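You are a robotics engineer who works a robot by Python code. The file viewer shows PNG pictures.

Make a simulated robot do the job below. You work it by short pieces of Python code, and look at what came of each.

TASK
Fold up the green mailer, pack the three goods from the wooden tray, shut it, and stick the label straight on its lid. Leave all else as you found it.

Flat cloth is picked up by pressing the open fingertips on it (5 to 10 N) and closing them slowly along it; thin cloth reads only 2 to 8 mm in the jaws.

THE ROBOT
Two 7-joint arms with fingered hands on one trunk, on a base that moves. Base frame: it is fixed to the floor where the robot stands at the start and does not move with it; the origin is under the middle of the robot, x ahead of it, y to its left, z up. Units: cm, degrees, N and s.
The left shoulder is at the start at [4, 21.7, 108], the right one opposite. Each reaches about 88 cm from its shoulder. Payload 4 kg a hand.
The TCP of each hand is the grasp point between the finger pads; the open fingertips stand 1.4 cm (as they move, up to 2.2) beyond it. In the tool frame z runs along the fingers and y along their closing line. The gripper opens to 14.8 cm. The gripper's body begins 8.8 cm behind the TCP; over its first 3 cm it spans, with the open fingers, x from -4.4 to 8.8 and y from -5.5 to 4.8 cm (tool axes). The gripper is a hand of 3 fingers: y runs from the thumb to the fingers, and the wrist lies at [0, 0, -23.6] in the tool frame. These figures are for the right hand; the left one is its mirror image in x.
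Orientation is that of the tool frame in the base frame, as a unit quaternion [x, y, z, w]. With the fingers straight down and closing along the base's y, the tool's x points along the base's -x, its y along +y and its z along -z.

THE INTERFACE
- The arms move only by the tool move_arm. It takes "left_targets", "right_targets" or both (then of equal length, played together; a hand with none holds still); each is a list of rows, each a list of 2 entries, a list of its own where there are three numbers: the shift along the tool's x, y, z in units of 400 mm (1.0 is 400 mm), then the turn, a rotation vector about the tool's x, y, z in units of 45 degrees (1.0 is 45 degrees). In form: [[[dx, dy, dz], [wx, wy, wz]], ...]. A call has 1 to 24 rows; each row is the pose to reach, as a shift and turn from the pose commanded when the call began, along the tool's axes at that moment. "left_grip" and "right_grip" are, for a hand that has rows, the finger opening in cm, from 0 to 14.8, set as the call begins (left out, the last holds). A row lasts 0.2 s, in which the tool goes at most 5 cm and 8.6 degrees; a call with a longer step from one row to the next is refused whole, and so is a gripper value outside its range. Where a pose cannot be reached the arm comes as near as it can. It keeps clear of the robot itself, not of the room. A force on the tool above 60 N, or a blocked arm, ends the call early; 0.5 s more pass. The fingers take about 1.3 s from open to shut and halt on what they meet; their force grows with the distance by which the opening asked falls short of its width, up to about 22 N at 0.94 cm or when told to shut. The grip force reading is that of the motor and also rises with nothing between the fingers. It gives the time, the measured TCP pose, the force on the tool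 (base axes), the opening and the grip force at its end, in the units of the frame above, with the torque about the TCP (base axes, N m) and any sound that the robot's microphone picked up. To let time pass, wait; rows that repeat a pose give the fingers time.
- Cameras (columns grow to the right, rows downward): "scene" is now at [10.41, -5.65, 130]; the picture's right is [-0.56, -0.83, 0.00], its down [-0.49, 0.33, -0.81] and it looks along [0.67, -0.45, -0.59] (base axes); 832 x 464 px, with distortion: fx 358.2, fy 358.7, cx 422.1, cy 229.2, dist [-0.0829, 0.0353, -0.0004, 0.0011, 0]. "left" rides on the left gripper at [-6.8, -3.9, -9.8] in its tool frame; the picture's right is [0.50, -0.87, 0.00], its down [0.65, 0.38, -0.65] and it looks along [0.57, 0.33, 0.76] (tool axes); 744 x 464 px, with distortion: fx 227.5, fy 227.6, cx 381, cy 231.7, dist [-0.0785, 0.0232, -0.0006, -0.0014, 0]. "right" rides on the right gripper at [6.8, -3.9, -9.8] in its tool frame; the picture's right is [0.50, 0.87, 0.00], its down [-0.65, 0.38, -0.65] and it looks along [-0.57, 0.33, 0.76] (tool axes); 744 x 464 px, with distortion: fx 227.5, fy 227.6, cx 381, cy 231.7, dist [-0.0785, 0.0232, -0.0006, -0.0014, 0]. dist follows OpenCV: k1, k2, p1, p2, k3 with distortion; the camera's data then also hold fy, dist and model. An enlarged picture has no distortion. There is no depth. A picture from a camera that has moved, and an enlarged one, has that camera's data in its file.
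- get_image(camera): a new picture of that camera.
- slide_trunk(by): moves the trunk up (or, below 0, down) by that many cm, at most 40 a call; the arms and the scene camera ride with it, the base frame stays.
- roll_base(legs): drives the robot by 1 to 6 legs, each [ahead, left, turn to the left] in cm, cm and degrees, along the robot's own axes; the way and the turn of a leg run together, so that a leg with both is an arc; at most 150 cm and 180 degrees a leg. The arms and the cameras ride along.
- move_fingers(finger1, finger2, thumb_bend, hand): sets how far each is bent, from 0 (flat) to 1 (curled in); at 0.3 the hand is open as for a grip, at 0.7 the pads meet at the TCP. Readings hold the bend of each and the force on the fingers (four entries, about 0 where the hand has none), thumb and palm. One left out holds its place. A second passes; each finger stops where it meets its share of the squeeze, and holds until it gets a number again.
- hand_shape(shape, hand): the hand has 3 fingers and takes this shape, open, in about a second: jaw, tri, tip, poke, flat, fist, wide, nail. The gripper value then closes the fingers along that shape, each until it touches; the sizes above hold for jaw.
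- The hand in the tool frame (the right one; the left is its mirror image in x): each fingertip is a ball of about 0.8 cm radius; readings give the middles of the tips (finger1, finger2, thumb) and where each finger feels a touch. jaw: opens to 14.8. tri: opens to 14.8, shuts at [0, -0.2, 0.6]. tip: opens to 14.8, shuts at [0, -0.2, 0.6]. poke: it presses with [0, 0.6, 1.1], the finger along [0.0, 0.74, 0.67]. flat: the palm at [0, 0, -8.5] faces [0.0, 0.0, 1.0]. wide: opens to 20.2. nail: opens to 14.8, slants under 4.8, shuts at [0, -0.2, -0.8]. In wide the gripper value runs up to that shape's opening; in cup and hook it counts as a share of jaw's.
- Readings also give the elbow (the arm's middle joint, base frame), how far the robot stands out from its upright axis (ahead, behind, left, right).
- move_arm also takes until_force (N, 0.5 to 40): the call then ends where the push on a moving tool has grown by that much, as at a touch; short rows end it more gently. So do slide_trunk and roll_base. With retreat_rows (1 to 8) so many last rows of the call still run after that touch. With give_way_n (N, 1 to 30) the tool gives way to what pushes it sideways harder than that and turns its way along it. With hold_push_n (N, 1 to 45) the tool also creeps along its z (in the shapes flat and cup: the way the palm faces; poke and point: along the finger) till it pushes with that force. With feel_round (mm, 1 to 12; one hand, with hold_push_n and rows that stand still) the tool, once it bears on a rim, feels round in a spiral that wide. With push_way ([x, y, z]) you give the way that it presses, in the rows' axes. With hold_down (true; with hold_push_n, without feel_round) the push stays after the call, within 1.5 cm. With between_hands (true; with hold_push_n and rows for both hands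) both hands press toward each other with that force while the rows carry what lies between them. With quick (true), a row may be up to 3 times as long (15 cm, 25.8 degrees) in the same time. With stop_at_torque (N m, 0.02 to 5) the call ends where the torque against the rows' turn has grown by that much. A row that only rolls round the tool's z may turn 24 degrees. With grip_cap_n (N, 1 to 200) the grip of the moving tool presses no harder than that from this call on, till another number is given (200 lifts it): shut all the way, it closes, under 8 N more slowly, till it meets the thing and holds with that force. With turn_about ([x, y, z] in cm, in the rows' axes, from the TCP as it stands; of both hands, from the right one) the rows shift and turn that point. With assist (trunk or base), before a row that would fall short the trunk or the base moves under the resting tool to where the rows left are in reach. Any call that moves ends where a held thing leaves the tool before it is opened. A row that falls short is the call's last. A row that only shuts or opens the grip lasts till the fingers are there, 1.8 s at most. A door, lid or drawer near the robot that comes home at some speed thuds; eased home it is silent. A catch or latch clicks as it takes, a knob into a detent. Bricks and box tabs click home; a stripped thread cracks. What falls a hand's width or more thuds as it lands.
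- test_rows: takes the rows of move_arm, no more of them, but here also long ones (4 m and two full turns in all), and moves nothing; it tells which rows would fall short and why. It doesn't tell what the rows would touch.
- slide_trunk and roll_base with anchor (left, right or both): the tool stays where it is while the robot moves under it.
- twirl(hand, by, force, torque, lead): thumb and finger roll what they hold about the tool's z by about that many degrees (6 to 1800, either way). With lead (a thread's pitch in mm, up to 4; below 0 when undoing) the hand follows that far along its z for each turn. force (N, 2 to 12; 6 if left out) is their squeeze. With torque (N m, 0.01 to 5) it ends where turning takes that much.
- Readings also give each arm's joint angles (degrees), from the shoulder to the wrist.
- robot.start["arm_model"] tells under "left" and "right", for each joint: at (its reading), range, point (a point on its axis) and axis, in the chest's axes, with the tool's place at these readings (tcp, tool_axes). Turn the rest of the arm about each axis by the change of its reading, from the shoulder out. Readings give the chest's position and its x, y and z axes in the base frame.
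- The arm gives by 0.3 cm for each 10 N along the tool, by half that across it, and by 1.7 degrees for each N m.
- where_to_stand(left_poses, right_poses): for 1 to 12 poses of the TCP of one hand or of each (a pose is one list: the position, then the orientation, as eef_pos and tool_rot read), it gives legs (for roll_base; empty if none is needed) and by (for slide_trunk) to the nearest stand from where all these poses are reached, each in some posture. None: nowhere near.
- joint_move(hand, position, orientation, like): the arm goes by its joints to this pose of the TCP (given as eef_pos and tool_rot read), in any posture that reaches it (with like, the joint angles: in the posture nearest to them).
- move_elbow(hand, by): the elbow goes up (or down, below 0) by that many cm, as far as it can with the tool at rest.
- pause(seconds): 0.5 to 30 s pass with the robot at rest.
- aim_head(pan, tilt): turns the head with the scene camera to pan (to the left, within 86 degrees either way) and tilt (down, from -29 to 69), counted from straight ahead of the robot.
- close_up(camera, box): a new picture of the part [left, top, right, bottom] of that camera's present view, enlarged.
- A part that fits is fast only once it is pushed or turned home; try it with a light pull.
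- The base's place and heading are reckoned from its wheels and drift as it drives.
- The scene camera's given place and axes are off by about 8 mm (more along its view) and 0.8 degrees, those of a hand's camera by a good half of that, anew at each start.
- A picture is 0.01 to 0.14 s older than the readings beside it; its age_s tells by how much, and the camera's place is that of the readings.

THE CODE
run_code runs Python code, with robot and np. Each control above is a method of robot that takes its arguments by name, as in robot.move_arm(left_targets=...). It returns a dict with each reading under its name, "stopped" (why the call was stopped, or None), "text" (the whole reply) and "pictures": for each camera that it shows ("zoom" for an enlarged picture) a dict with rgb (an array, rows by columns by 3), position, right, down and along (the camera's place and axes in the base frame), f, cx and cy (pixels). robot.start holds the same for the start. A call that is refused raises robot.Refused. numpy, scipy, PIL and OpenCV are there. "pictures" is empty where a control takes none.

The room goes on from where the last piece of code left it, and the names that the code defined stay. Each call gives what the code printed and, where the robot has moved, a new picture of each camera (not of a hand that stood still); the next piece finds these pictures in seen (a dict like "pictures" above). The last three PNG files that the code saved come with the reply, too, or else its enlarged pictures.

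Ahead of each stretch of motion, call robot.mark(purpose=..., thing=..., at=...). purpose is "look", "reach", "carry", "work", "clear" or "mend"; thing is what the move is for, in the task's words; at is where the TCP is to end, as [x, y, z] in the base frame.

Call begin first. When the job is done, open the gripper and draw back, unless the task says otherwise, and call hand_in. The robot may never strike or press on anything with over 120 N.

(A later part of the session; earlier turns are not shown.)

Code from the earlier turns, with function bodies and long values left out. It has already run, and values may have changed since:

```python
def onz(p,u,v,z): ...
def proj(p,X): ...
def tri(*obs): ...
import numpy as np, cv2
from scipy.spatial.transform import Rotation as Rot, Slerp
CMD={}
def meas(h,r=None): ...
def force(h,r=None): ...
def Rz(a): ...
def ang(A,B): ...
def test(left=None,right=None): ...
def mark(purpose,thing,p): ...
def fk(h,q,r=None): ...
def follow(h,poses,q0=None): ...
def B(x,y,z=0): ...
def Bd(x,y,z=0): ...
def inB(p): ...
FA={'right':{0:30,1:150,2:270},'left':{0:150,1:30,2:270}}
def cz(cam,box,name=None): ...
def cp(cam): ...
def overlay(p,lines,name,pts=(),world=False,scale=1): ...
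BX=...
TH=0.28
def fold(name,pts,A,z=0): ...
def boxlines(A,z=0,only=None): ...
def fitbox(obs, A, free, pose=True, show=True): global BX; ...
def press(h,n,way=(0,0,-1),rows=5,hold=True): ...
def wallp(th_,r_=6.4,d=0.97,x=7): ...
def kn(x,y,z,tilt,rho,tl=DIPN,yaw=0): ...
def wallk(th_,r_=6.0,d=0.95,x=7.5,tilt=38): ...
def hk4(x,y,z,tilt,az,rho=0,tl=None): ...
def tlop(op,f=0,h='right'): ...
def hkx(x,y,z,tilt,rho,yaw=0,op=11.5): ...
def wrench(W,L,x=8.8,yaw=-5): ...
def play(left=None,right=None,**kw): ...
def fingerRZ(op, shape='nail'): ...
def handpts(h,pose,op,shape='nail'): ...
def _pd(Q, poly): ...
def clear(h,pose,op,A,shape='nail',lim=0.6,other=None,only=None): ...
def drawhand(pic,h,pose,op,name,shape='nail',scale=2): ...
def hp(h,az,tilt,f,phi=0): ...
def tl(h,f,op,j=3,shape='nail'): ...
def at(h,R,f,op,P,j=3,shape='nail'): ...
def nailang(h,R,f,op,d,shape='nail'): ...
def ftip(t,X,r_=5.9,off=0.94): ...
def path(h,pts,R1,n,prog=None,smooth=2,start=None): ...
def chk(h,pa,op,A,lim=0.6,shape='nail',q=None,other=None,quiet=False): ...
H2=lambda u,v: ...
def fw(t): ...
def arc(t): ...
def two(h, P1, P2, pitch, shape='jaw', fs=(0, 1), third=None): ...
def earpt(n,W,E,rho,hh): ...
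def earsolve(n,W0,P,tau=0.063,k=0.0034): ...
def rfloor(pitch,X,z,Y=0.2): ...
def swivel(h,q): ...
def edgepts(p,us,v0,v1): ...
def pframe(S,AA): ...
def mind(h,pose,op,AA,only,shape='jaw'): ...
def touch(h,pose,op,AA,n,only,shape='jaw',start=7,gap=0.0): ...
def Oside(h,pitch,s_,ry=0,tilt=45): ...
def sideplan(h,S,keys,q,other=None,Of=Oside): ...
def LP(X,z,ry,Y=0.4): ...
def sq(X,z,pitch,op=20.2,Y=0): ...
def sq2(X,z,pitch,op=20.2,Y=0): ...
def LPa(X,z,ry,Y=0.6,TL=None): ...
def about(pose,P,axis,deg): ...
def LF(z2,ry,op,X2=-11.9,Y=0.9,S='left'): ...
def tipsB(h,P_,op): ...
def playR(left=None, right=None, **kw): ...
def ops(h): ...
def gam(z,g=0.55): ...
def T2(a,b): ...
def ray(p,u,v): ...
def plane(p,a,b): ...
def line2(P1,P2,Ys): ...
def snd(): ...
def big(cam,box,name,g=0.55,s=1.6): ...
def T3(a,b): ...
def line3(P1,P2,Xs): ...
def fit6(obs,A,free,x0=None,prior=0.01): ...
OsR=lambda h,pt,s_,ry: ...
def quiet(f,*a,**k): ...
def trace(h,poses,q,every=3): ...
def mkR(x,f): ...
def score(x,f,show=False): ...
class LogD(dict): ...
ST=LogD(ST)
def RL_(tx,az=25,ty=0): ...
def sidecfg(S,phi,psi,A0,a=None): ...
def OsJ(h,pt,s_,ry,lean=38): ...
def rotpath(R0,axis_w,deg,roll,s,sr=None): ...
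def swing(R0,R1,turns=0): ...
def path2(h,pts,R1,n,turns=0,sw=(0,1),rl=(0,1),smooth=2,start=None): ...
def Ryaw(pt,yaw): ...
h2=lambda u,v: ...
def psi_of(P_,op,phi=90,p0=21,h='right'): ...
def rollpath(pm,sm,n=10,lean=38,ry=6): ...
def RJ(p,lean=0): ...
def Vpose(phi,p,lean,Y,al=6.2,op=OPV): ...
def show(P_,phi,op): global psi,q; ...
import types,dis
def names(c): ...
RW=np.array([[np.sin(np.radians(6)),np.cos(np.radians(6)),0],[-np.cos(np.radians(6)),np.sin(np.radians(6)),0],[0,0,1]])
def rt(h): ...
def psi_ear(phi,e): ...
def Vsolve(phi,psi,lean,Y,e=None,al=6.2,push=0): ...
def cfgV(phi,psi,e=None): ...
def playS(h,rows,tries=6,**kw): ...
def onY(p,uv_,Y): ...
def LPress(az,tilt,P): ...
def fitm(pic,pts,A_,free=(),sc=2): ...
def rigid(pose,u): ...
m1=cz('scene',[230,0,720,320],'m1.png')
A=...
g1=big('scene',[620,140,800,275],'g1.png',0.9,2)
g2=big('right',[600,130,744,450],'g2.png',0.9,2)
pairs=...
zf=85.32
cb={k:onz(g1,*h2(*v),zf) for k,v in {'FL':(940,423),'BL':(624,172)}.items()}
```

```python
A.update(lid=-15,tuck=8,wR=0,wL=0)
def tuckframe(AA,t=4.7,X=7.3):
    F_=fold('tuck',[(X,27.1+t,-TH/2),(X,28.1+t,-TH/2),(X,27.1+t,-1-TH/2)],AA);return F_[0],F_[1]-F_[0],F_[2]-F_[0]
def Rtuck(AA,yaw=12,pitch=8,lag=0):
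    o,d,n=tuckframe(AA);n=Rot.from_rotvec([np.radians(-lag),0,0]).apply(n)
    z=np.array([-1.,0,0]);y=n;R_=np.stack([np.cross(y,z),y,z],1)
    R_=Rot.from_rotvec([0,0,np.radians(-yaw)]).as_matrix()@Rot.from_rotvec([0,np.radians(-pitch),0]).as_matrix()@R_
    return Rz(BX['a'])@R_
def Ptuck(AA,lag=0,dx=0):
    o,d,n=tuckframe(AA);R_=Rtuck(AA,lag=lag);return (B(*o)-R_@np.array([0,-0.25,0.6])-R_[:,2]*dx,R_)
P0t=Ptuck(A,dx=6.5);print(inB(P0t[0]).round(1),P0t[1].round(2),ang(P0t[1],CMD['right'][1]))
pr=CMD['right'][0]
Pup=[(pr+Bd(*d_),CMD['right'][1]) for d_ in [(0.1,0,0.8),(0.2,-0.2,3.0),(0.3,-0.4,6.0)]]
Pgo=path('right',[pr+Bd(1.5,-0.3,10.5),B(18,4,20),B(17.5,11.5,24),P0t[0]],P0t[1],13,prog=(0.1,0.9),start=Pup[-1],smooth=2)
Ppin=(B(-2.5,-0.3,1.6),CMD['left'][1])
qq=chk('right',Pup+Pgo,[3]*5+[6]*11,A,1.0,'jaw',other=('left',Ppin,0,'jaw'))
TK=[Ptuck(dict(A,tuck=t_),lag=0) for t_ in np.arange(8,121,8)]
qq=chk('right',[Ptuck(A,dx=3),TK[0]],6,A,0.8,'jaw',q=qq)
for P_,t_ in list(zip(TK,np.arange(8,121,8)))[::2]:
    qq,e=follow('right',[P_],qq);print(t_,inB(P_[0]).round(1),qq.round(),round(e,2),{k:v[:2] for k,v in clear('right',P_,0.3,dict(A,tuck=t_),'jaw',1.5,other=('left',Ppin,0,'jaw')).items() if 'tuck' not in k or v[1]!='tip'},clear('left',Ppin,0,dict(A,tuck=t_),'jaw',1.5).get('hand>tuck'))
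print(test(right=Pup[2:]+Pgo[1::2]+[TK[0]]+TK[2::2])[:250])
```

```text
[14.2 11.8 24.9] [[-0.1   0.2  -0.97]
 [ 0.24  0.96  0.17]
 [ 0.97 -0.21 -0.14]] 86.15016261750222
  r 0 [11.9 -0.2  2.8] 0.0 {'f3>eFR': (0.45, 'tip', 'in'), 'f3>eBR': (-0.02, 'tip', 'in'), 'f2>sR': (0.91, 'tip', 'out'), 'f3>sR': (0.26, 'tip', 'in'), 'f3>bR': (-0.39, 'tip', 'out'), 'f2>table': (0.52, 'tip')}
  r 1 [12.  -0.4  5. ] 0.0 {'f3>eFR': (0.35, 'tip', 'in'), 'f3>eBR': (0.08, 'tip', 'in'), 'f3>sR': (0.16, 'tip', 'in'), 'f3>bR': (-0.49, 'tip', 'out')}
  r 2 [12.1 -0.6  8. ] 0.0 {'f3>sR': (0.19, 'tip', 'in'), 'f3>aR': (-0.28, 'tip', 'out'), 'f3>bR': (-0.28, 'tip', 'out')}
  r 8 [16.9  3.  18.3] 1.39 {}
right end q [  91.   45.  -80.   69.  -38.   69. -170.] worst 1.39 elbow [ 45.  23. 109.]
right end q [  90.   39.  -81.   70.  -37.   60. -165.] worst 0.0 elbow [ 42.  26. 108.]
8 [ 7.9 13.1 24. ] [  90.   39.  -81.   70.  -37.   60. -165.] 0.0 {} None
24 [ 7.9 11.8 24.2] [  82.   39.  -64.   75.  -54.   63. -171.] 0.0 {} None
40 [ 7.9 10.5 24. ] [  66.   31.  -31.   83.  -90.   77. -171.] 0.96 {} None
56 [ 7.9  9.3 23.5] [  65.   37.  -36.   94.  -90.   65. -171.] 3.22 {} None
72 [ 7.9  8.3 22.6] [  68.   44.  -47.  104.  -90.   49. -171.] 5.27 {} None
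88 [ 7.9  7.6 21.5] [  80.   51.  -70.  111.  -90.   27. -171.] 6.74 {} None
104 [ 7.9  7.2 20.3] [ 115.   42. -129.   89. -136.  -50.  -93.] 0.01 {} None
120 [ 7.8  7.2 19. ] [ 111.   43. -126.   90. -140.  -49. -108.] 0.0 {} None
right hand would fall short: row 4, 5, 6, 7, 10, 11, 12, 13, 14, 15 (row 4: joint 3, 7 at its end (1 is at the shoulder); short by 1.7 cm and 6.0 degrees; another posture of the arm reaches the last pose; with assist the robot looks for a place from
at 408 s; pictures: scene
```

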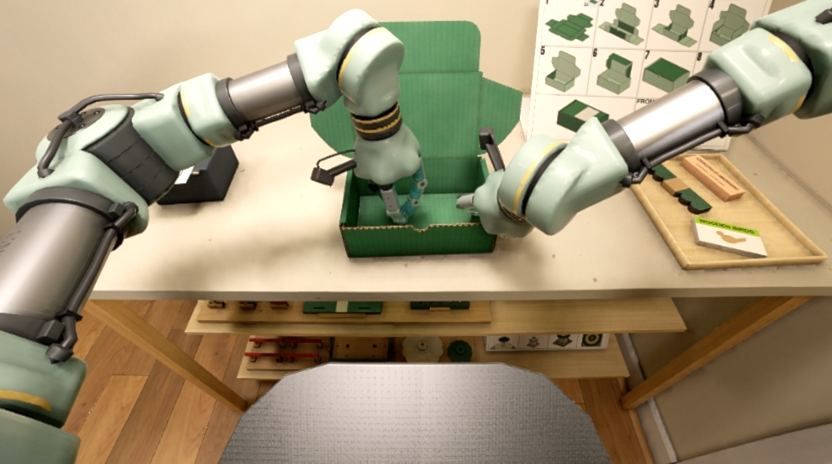

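```python
print(ST['r']['right_joint angles'],FA)
def Ptuck(AA,lag=0,dx=0,roll=0,yaw=12,pitch=8):
    o,d,n=tuckframe(AA);R_=Rtuck(AA,lag=lag,yaw=yaw,pitch=pitch);return (B(*o)-R_@np.array([0,-0.25 if roll%120==0 else 0.25,0.6])-R_[:,2]*dx,R_@Rz(roll))
for roll in (120,-120,180,60):
    P0t=Ptuck(A,dx=6.5,roll=roll)
    Pgo=path2('right',[pr+Bd(1.5,-0.3,10.5),B(18,4,20),B(17.5,11.5,24),P0t[0]],P0t[1],13,sw=(0.1,0.9),rl=(0.1,0.9),start=Pup[-1],smooth=2)
    TK=[Ptuck(dict(A,tuck=t_),roll=roll) for t_ in np.arange(8,121,8)]
    qq=np.array(ST['r']['right_joint angles']);w=0;out=[]
    for i,P_ in enumerate(Pup+Pgo+TK):
        qq,e=follow('right',[P_],qq);w=max(w,e)
        if i in(8,15,22,30): out.append(qq.round().astype(int).tolist())
    print(roll,round(swing(CMD['right'][1],P0t[1])[2]),round(w,1),out,{k:v[:2] for k,v in clear('right',TK[-2],0.3,dict(A,tuck=112),'jaw',1.5,other=('left',Ppin,0,'jaw')).items() if 'tuck' not in k or v[1]!='tip'})
    try: print('   ',test(right=Pup[2:]+Pgo[1::2]+[TK[0]]+TK[2::2])[:200])
    except Exception as e: print(e)
```

```text
[116.4, 27.1, -126.9, 131.9, 72.7, -79.2, -122.4] {'right': {0: 30, 1: 150, 2: 270}, 'left': {0: 150, 1: 30, 2: 270}}
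120 75 12.0 [[120, 60, -109, 116, 110, -44, -171], [73, 37, -41, 69, 153, -83, -168], [62, -2, 20, 83, 127, -141, -171], [57, 0, 13, 112, 145, -163, -171]] {}
    right hand would fall short: row 13, 14, 15 (row 13: joint 6, 7 at its end (1 is at the shoulder); short by 1.0 cm and 13.0 degrees; another posture of the arm reaches the last pose; with assist the r
-120 -165 8.9 [[144, 48, -146, 116, -60, 19, -135], [120, 36, -142, 69, -122, -75, -104], [119, 38, -134, 83, -130, -57, -160], [92, 33, -89, 53, -163, -95, -171]] {}
    right hand would fall short: row 3, 4, 5, 6, 7, 8, 9 (row 3: joint 6, 7 at its end (1 is at the shoulder); short by 0.4 cm and 3.0 degrees; another posture of the arm reaches the last pose; with assis
180 135 0.0 [[120, 59, -110, 116, 111, -44, -144], [79, 42, -55, 71, 162, -75, -117], [70, 38, -44, 84, 144, -68, -155], [55, -5, 24, 89, 132, -150, -171]] {'f1>lid': (1.03, 'mid'), 'f1>wR': (0.14, 'mid')}
    every row is in reach
right fingertips at the last pose, as now bent (base frame): [[72.6, -61.3, 104.1], [71.6, -61.3, 103.8], [71.7, -61.3, 106.0]]
60 15 24.3 [[58, 34, -14, 116, 117, -122, -171], [69, 1, 31, 72, 139, -163, -171], [62, -1, 15, 105, 143, -163, -171], [70, 16, -29, 143, 126, -163, -171]] {'f2>lid': (1.03, 'mid'), 'f2>wR': (0.14, 'mid')}
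    right hand would fall short: row 8, 9, 10, 11, 12, 13, 14, 15 (row 8: joint 6, 7 at its end (1 is at the shoulder); short by 4.8 cm and 0.0 degrees; another posture of the arm reaches the last pose; w
at 408 s; pictures: scene
```

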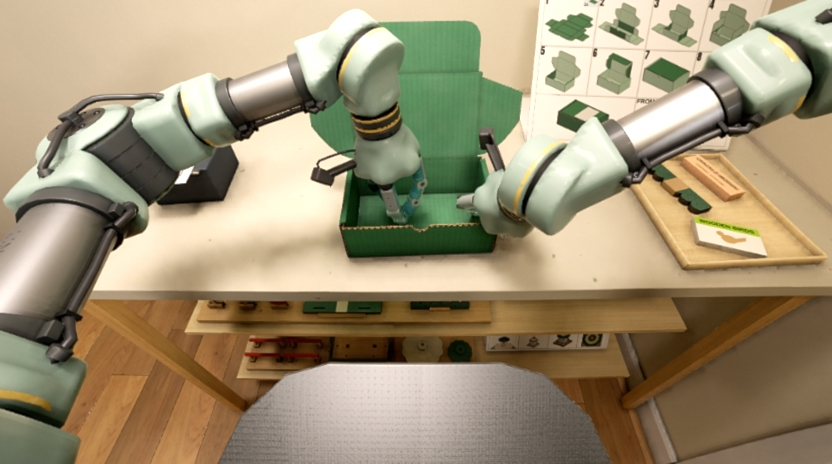

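```python
P0t=Ptuck(A,dx=6.5,roll=180)
Pgo=path2('right',[pr+Bd(1.5,-0.3,10.5),B(18,3,19),B(18.5,11,24),P0t[0]],P0t[1],15,sw=(0.1,0.9),rl=(0.1,0.95),start=Pup[-1],smooth=2)
chk('right',Pgo,[3]*2+[6]*13,A,1.5,'jaw',other=('left',Ppin,0,'jaw'),q=np.array(ST['r']['right_joint angles']))
print(ST['r']['right_opening'])
mark('reach','base of the green mailer',Ppin[0])
playS('left',[((CMD['left'][0]+Ppin[0])/2,Ppin[1]),Ppin]);press('left',13,rows=4)
print(force('left'),force('right'))
mark('clear','right side wall of the green mailer',Pup[-1][0])
playS('right',[CMD['right']]+Pup,rg=3.4)
print(force('left'),force('right'),ST['r']['right_bend'],rt('right'))
z1=cz('scene',[330,130,530,290],'z1.png')
```

```text
r 0 [12.5 -0.6  9.3] 0.0 {'f2>sR': (1.48, 'tip', 'out'), 'f3>sR': (1.02, 'tip', 'in'), 'f2>aR': (1.48, 'tip', 'out'), 'f3>aR': (0.94, 'tip', 'out'), 'f3>bR': (0.94, 'tip', 'in')}
right end q [  79.   42.  -55.   71.  162.  -75. -117.] worst 0.0 elbow [ 44.  24. 104.]
1.11
[-2.05 -1.29 12.7 ] [1.62 1.04 0.3 ]
[-0.97 -1.61 12.8 ] [-0.13  0.72  0.3 ] [0.61, 0.6, 0.61] [[13.56, 1.38, 8.75], [12.94, -1.99, 6.07], [9.45, 0.26, 7.81]]
at 414 s; pictures: scene, right, left, z1.png
```

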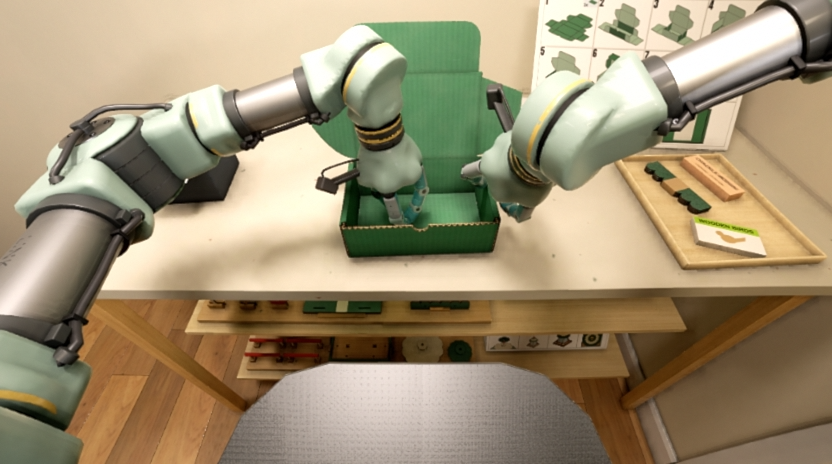

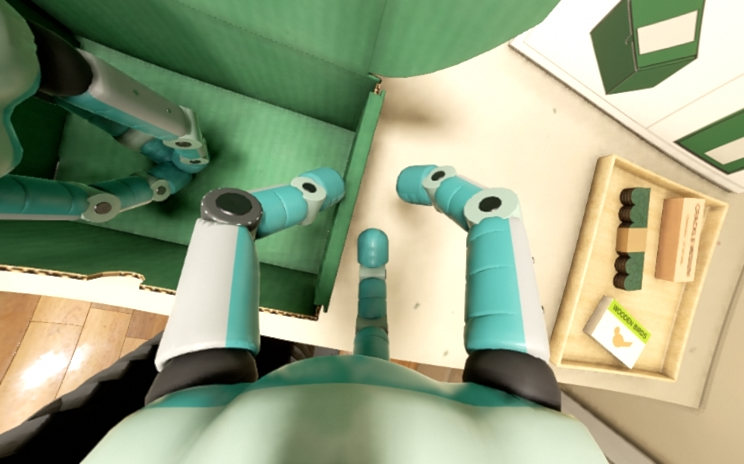

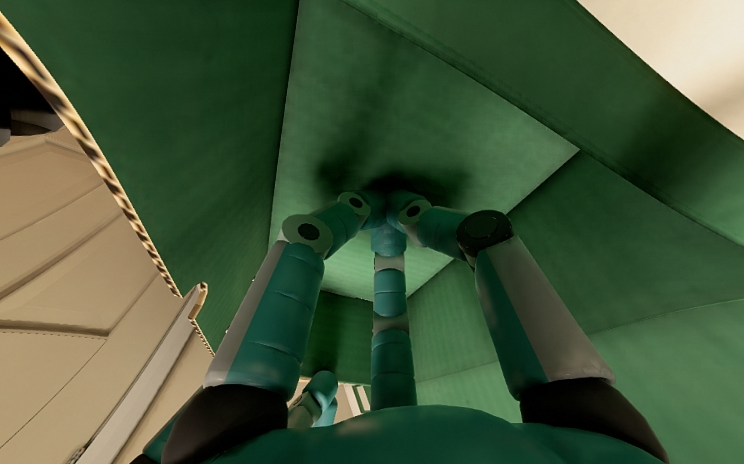

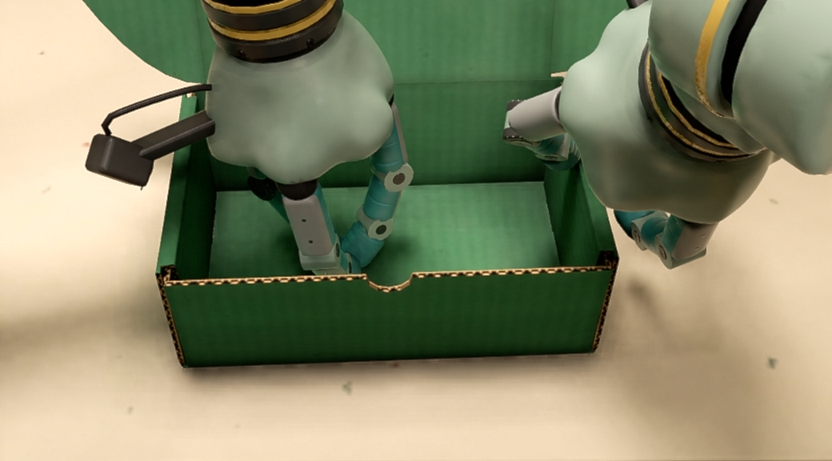

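```python
mark('reach','tuck flap of the mailer lid',Ptuck(A,roll=180)[0])
playS('right',Pgo,rg=7)
print(ST['r']['stopped'],force('left'),force('right'),ST['r']['right_joint angles'],np.linalg.norm(meas('right')[0]-P0t[0]),ang(meas('right')[1],P0t[1]))
t1=big('scene',[345,175,395,230],'t1.png',0.55,1)
t2=big('scene',[450,175,500,230],'t2.png',0.55,1)
rp=cp('right');overlay(rp,boxlines(A),'o1.png',scale=2)
```

```text
None [-2.12 -1.08 12.9 ] [-0.38 -0.76  0.4 ] [76.3, 40.8, -48.8, 72.1, 156.7, -77.5, -111.9] 0.25257291041474417 0.15624040779327616
at 420 s; pictures: scene, right, t1.png, t2.png, o1.png
```

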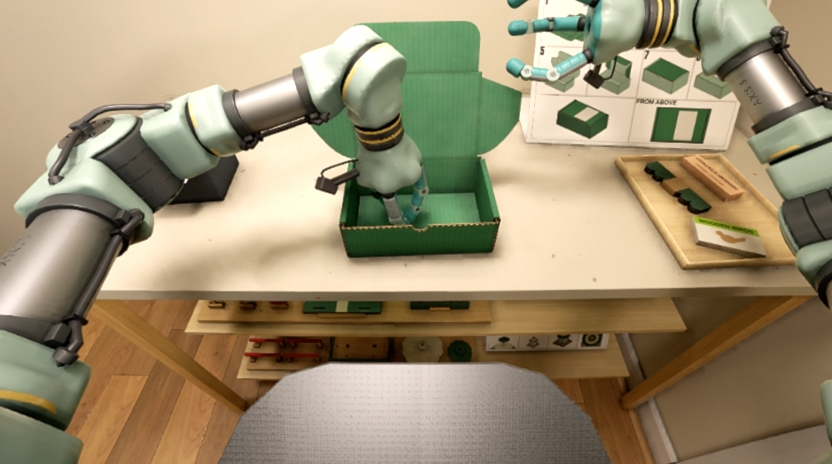

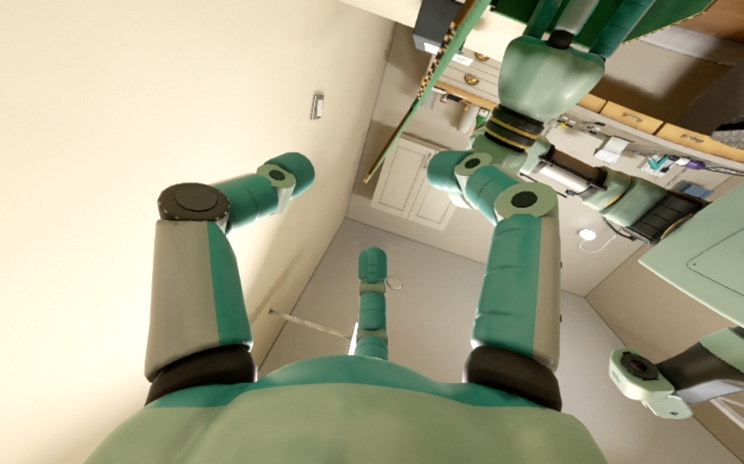

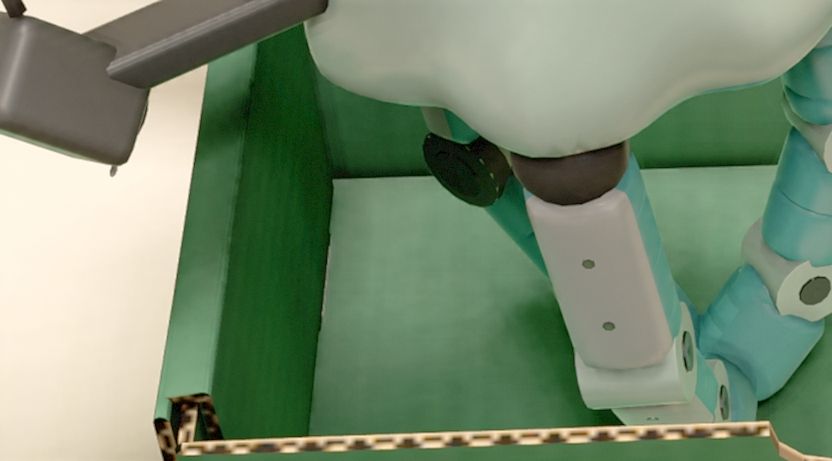

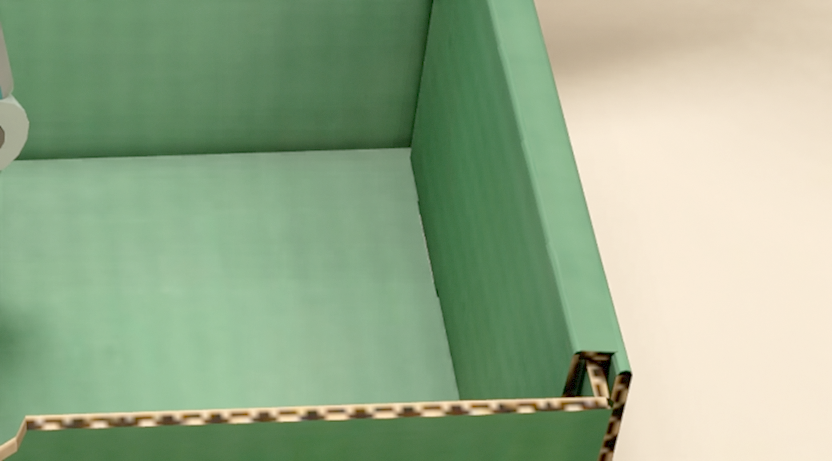

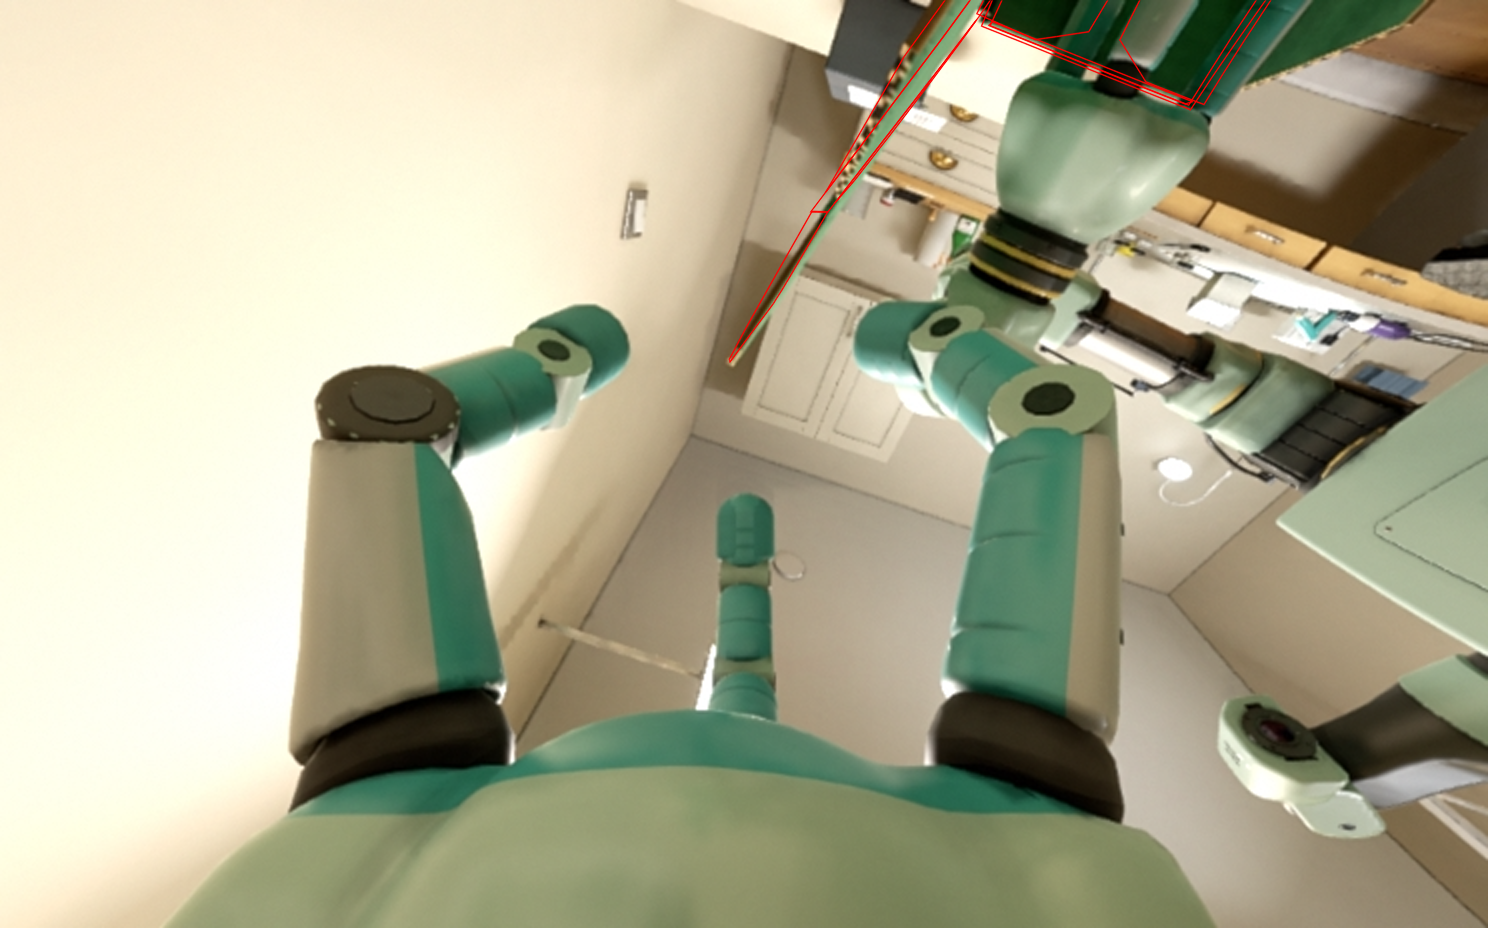

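```python
ts=[8,12,19,27,35,43,51,59,67,75,83,91,99,106,112]
TK=[Ptuck(dict(A,tuck=t_),roll=180,lag=max(0,(t_-50)/6)) for t_ in ts]
for P_,t_ in list(zip(TK,ts))[::2]:
    print(t_,{k:v[:2] for k,v in clear('right',P_,0.3,dict(A,tuck=t_),'jaw',2.0,other=('left',Ppin,0,'jaw')).items() if 'tuck' not in k or v[1] not in('tip','dist')})
for dx in (4,2,0): print(dx,clear('right',Ptuck(A,dx=dx,roll=180),4,A,'jaw',1.5))
print(test(right=TK[::2])[:100])
```

```text
8 {}
19 {}
35 {}
51 {}
67 {}
83 {'f1>wR': (1.65, 'mid')}
99 {'f1>lid': (1.72, 'mid'), 'f1>wR': (1.01, 'mid')}
112 {'f1>lid': (1.19, 'mid'), 'f1>wR': (0.36, 'mid')}
4 {}
2 {'f1>tuck': (1.19, 'tip', 'in'), 'f2>tuck': (1.4, 'tip', 'in'), 'f3>tuck': (1.2, 'tip', 'out')}
0 {'f1>tuck': (0.73, 'tip', 'in'), 'f2>tuck': (0.66, 'tip', 'in')}
every row is in reach
right fingertips at the last pose, as now bent (base frame): [[75.2, -62.0, 10
at 420 s; pictures: scene
```

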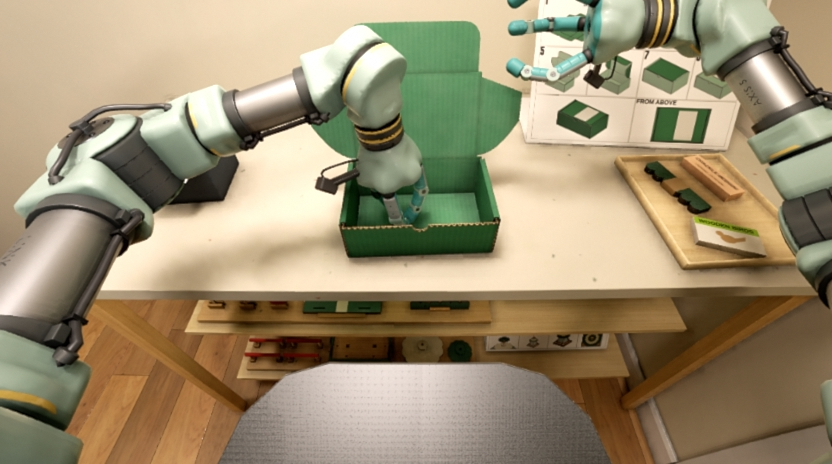

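```python
playS('right',[Ptuck(A,dx=d_,roll=180) for d_ in (5,2.7,0.8,0)],rg=3.5)
playS('right',[CMD['right']]*2,rg=0)
print(ST['r']['stopped'],force('right'),ST['r']['right_finger forces'],ST['r']['right_bend'],ST['r']['right_opening'],rt('right'))
mark('work','tuck flap of the mailer lid',TK[-1][0])
playS('right',TK[1:6])
print(ST['r']['stopped'],force('right'),force('left'),ST['r']['right_finger forces'],ST['r']['right_bend'],ST['r']['right_opening'],rt('right'))
rp=cp('right');overlay(rp,boxlines(dict(A,tuck=43)),'o1.png',scale=1)
```

```text
None [0.45 0.46 0.1 ] [0.0, 0.0, 0.0, 0.1, 21.1, 0.0] [0.71, 0.7, 0.69] 0.18 [[7.38, 12.15, 23.82], [7.18, 12.61, 24.67], [7.67, 13.76, 23.88]]
None [ 0.91  1.92 10.  ] [-0.27 -0.68 12.7 ] [0.4, 0.0, 0.0, 0.1, 21.8, 0.1] [0.73, 0.7, 0.69] 0.13 [[7.74, 9.29, 24.17], [7.22, 9.49, 25.11], [7.53, 10.73, 24.69]]
at 425 s; pictures: scene, right, o1.png
```

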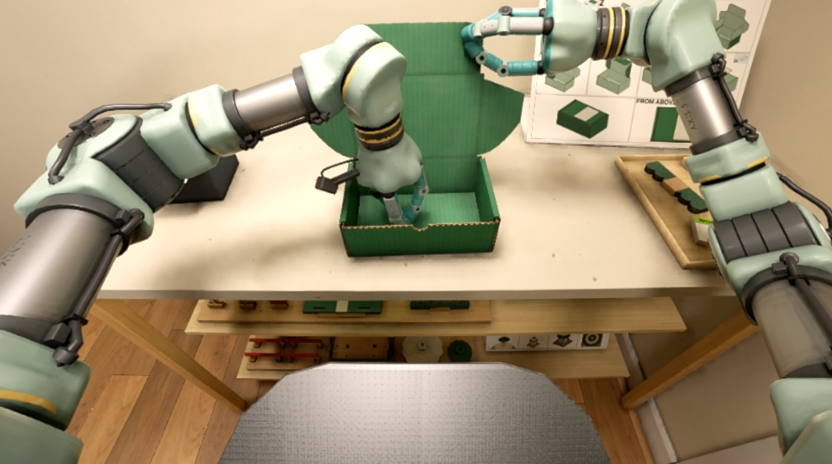

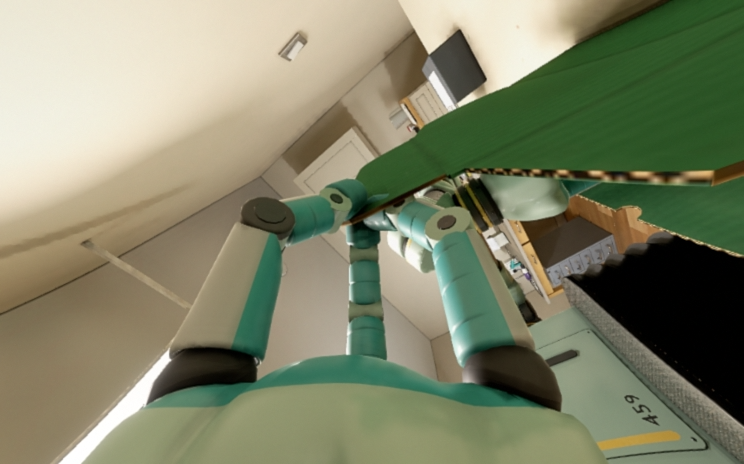

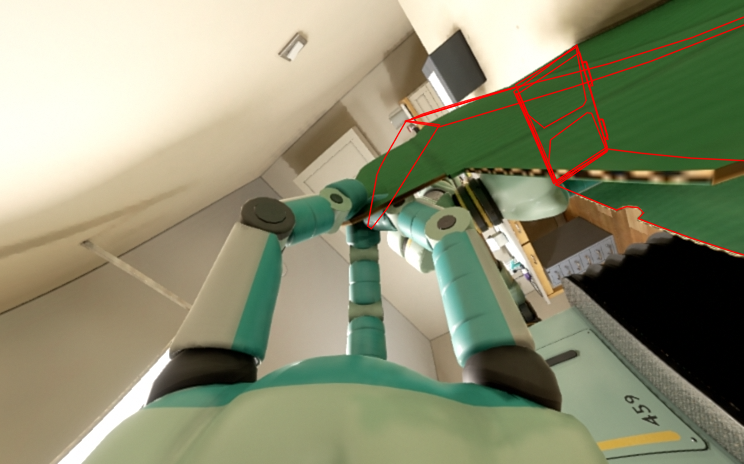

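```python
playS('right',TK[6:10])
print(ST['r']['stopped'],force('right'),force('left'),ST['r']['right_finger forces'],ST['r']['right_bend'],ST['r']['right_opening'],rt('right'))
if abs(force('right')[2])<9:
    playS('right',TK[10:])
    print(ST['r']['stopped'],force('right'),force('left'),ST['r']['right_finger forces'],ST['r']['right_bend'],ST['r']['right_opening'],rt('right'),ST['r']['right_joint angles'])
rp=cp('right');overlay(rp,boxlines(dict(A,tuck=112)),'o1.png',scale=1)
```

```text
None [-0.66  0.37 22.  ] [-0.87  1.3  13.5 ] [7.4, 26.2, 0.1, 0.1, 25.0, 0.0] [0.77, 0.7, 0.69] 0.12 [[8.12, 6.96, 23.96], [7.35, 7.21, 24.88], [7.54, 8.59, 24.38]]
at 426 s; pictures: scene, right, o1.png
```

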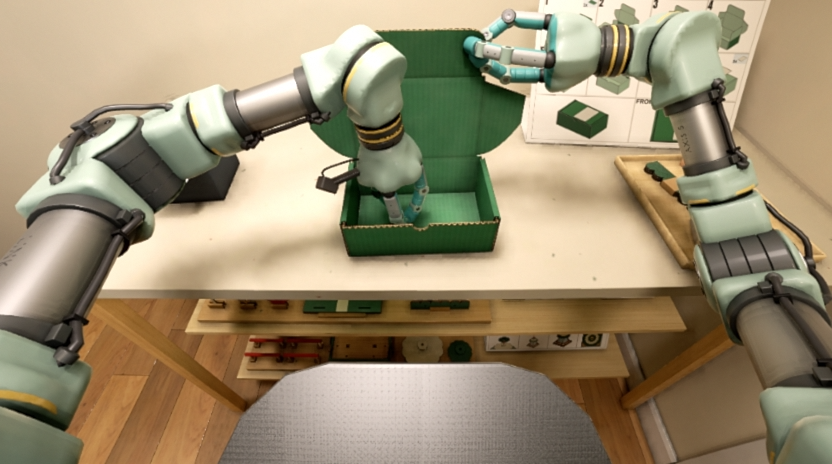

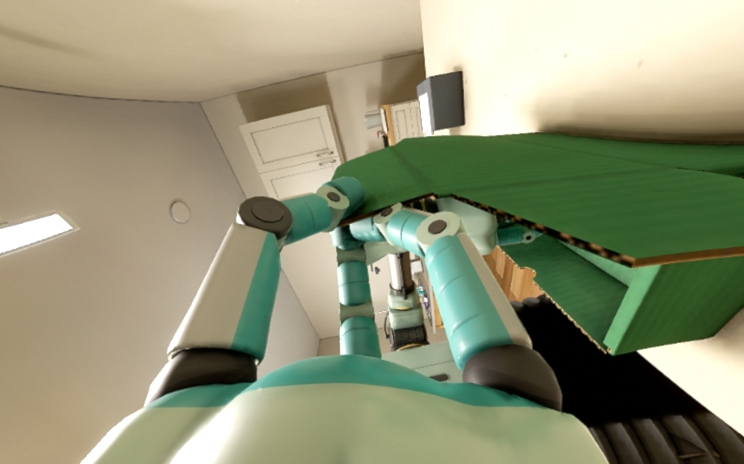

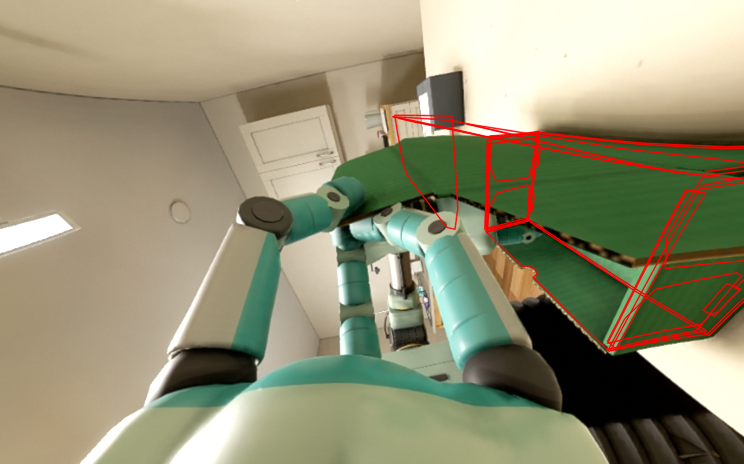

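```python
print(ST['r']['text'])
print(RW.T@np.array(ST['r']['right_moment']),inB(meas('right')[0]).round(2),inB(CMD['right'][0]).round(2),ang(meas('right')[1],CMD['right'][1]))
z1=big('scene',[330,0,560,130],'z1.png',0.8,1)
r1=big('right',[300,110,560,300],'r1.png',0.55,2)
l3=big('left',[400,200,744,464],'l3.png',0.6,1)
pts_=fk('left',np.array(ST['r']['left_joint angles']))[2];print([inB(p).round(1).tolist() for p in pts_])
```

```text
t: 426.4
left_eef_pos: [63.14, -52.93, 87.0]
left_tool_rot: [0.97, -0.234, 0.028, 0.065]
left_ft_force: [1.2, 1.0, 13.5]
left_still pressing with: 13
left_moment: [0.11, 0.03, 0.01]
left_opening: 0.02
left_gripper_force: 22.3
left_shape: wide
left_bend: [0.71, 0.7, 0.7]
left_finger forces: [0.0, 0.0, 0.1, 0.1, 0.0, 0.0]
left_fingertips: [[-0.35, 0.39, 0.64], [0.55, 0.4, 0.51], [-0.04, -0.43, 0.54]]
left_joint angles: [84.9, 19.7, -77.3, 95.5, -130.2, 114.4, 94.3]
left_elbow: [49.87, -25.19, 104.73]
right_eef_pos: [72.4, -62.12, 108.69]
right_tool_rot: [0.693, -0.278, -0.2, -0.635]
right_ft_force: [0.3, 0.7, 22.0]
right_moment: [0.15, -0.03, -0.14]
right_opening: 0.12
right_gripper_force: 21.5
right_shape: wide
right_bend: [0.77, 0.7, 0.69]
right_finger forces: [7.4, 26.2, 0.1, 0.1, 25.0, 0.0]
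right_fingertips: [[-0.81, -0.05, -0.22], [-1.38, -0.88, 0.48], [0.0, -1.38, 0.64]]
right_touch: [[1.32, 0.36, -0.99], [-1.13, -0.92, 0.45], [-0.33, -1.03, 0.6]]
right_joint angles: [60.6, 30.5, -25.2, 88.4, 133.3, -79.8, -156.8]
right_elbow: [51.09, -95.55, 93.94]
right joints allow a turn about the tool's z of: [360.0, -60.0]
trunk travel left (down, up): [-24.6, 26.0]
robot x, y, heading: [13.86, -60.1, 6.1]
stands out: [66.6, 27.6, 37.9, 46.8]
chest position: [13.91, -60.39, 107.48]
chest axes: [[0.9946, 0.1037, -0.0015], [-0.1037, 0.9946, 0.0002], [0.0015, 0.0, 1.0]]
head pan, tilt: [0.0, 47.9]
[ 0.05  0.15 -0.14] [ 8.1   7.57 23.39] [ 7.87  7.85 22.02] 1.499722598877434
[[-16.4, -46.0, 22.2], [-23.4, -45.7, 22.2], [-26.8, -35.4, 21.3], [-31.8, -10.1, 19.8], [-23.9, -5.2, 21.4], [-5.9, -1.0, 25.1], [-5.1, -1.0, 19.7]]
at 426 s; pictures: z1.png, r1.png, l3.png
```

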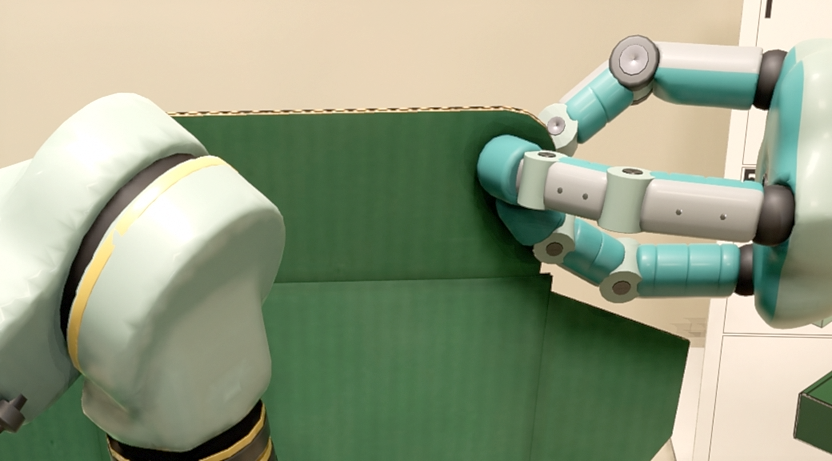

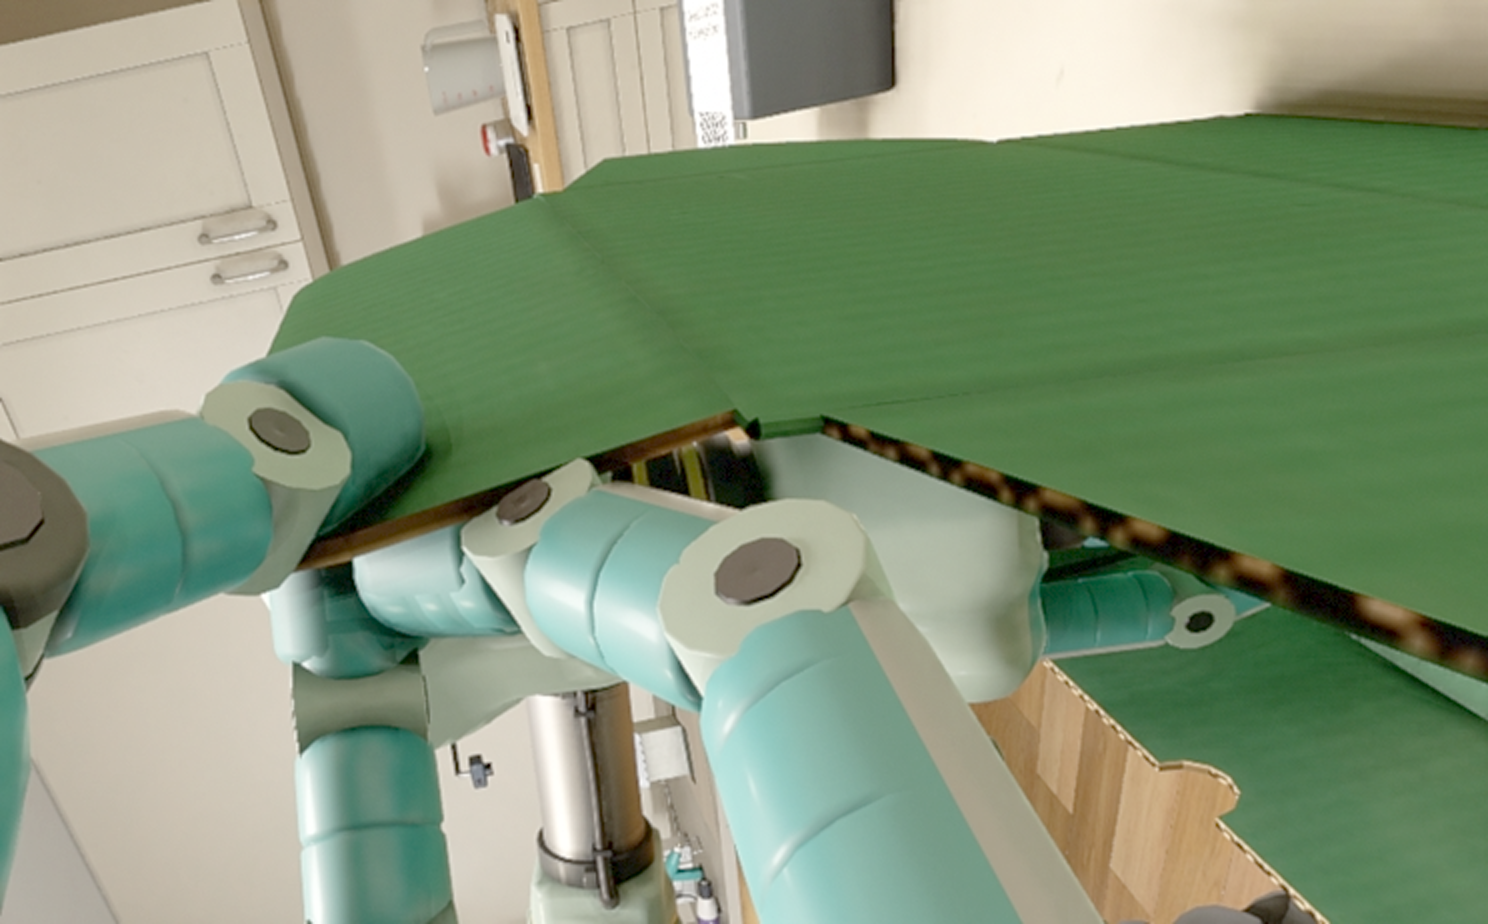

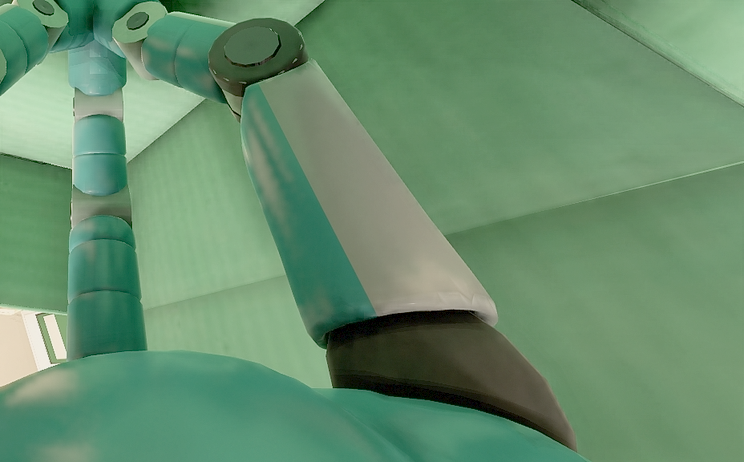

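```python
obs=[(r1,'lid',(9.72,27.1),h2(757,430)),(r1,'wR',(9.72,26.4),h2(825,428)),(r1,'lid',(-9.72,27.1),h2(541,196)),(r1,'tuck',(9.25,27.3),h2(738,420)),(r1,'wL',(-16.15,24.2),h2(603,160)),(r1,'tuck',(-7.0,33.8),h2(272,352)),
(z1,'lid',(9.72,27.1),(551,275)),(z1,'wR',(16.15,24.2),(688,341)),(z1,'tuck',(7.0,33.8),(510,109))]
Ak=fitbox(obs,dict(A,lid=-7,tuck=40),['lid','tuck','wR'],pose=False)
print(fold('tuck',[(-6,27.1),(-6,33.8)],Ak).round(2))
overlay(z1,boxlines(Ak),'o1.png',scale=1)
sp=cp('scene');print(proj(z1,B(-5.9,-1,25.1)),[proj(z1,B(-5.9,y,25.1)) for y in (3,5,7)])
```

```text
pose [ 0.11 41.33  1.92] {'lid': 0.4, 'tuck': 16.7, 'wR': -3.5} res [0.19 0.14 0.12 0.15 0.24 1.33 0.14 0.04 0.48]
[[-6.    8.43 20.15]
 [-6.    7.08 26.71]]
[[137.85 270.46]] [array([[146.5 , 218.28]]), array([[150.43, 194.6 ]]), array([[154.12, 172.34]])]
at 426 s; pictures: o1.png
```

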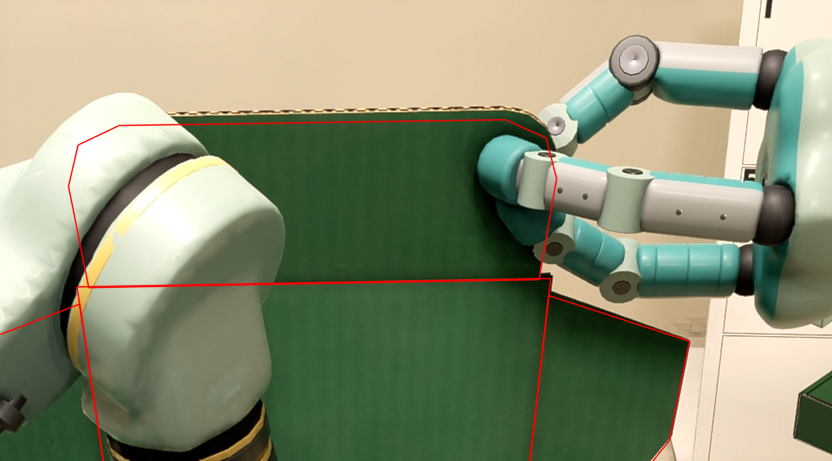

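```python
play(right=TK[10:12],until_force=11)
print(ST['r']['stopped'],force('right'),force('left'),ST['r']['right_finger forces'],ST['r']['right_bend'],ST['r']['right_opening'],rt('right'),inB(CMD['right'][0]).round(2))
r1=big('right',[300,110,560,300],'r1.png',0.55,1)
```

```text
None [ 0.59 -0.16 24.4 ] [-2.5   2.07 13.2 ] [9.4, 26.0, 0.0, 0.1, 27.5, 0.1] [0.8, 0.71, 0.69] 0.17 [[8.42, 5.66, 22.95], [7.53, 6.26, 24.0], [7.52, 7.67, 23.47]] [ 7.89  7.29 20.83]
at 427 s; pictures: scene, right, r1.png
```

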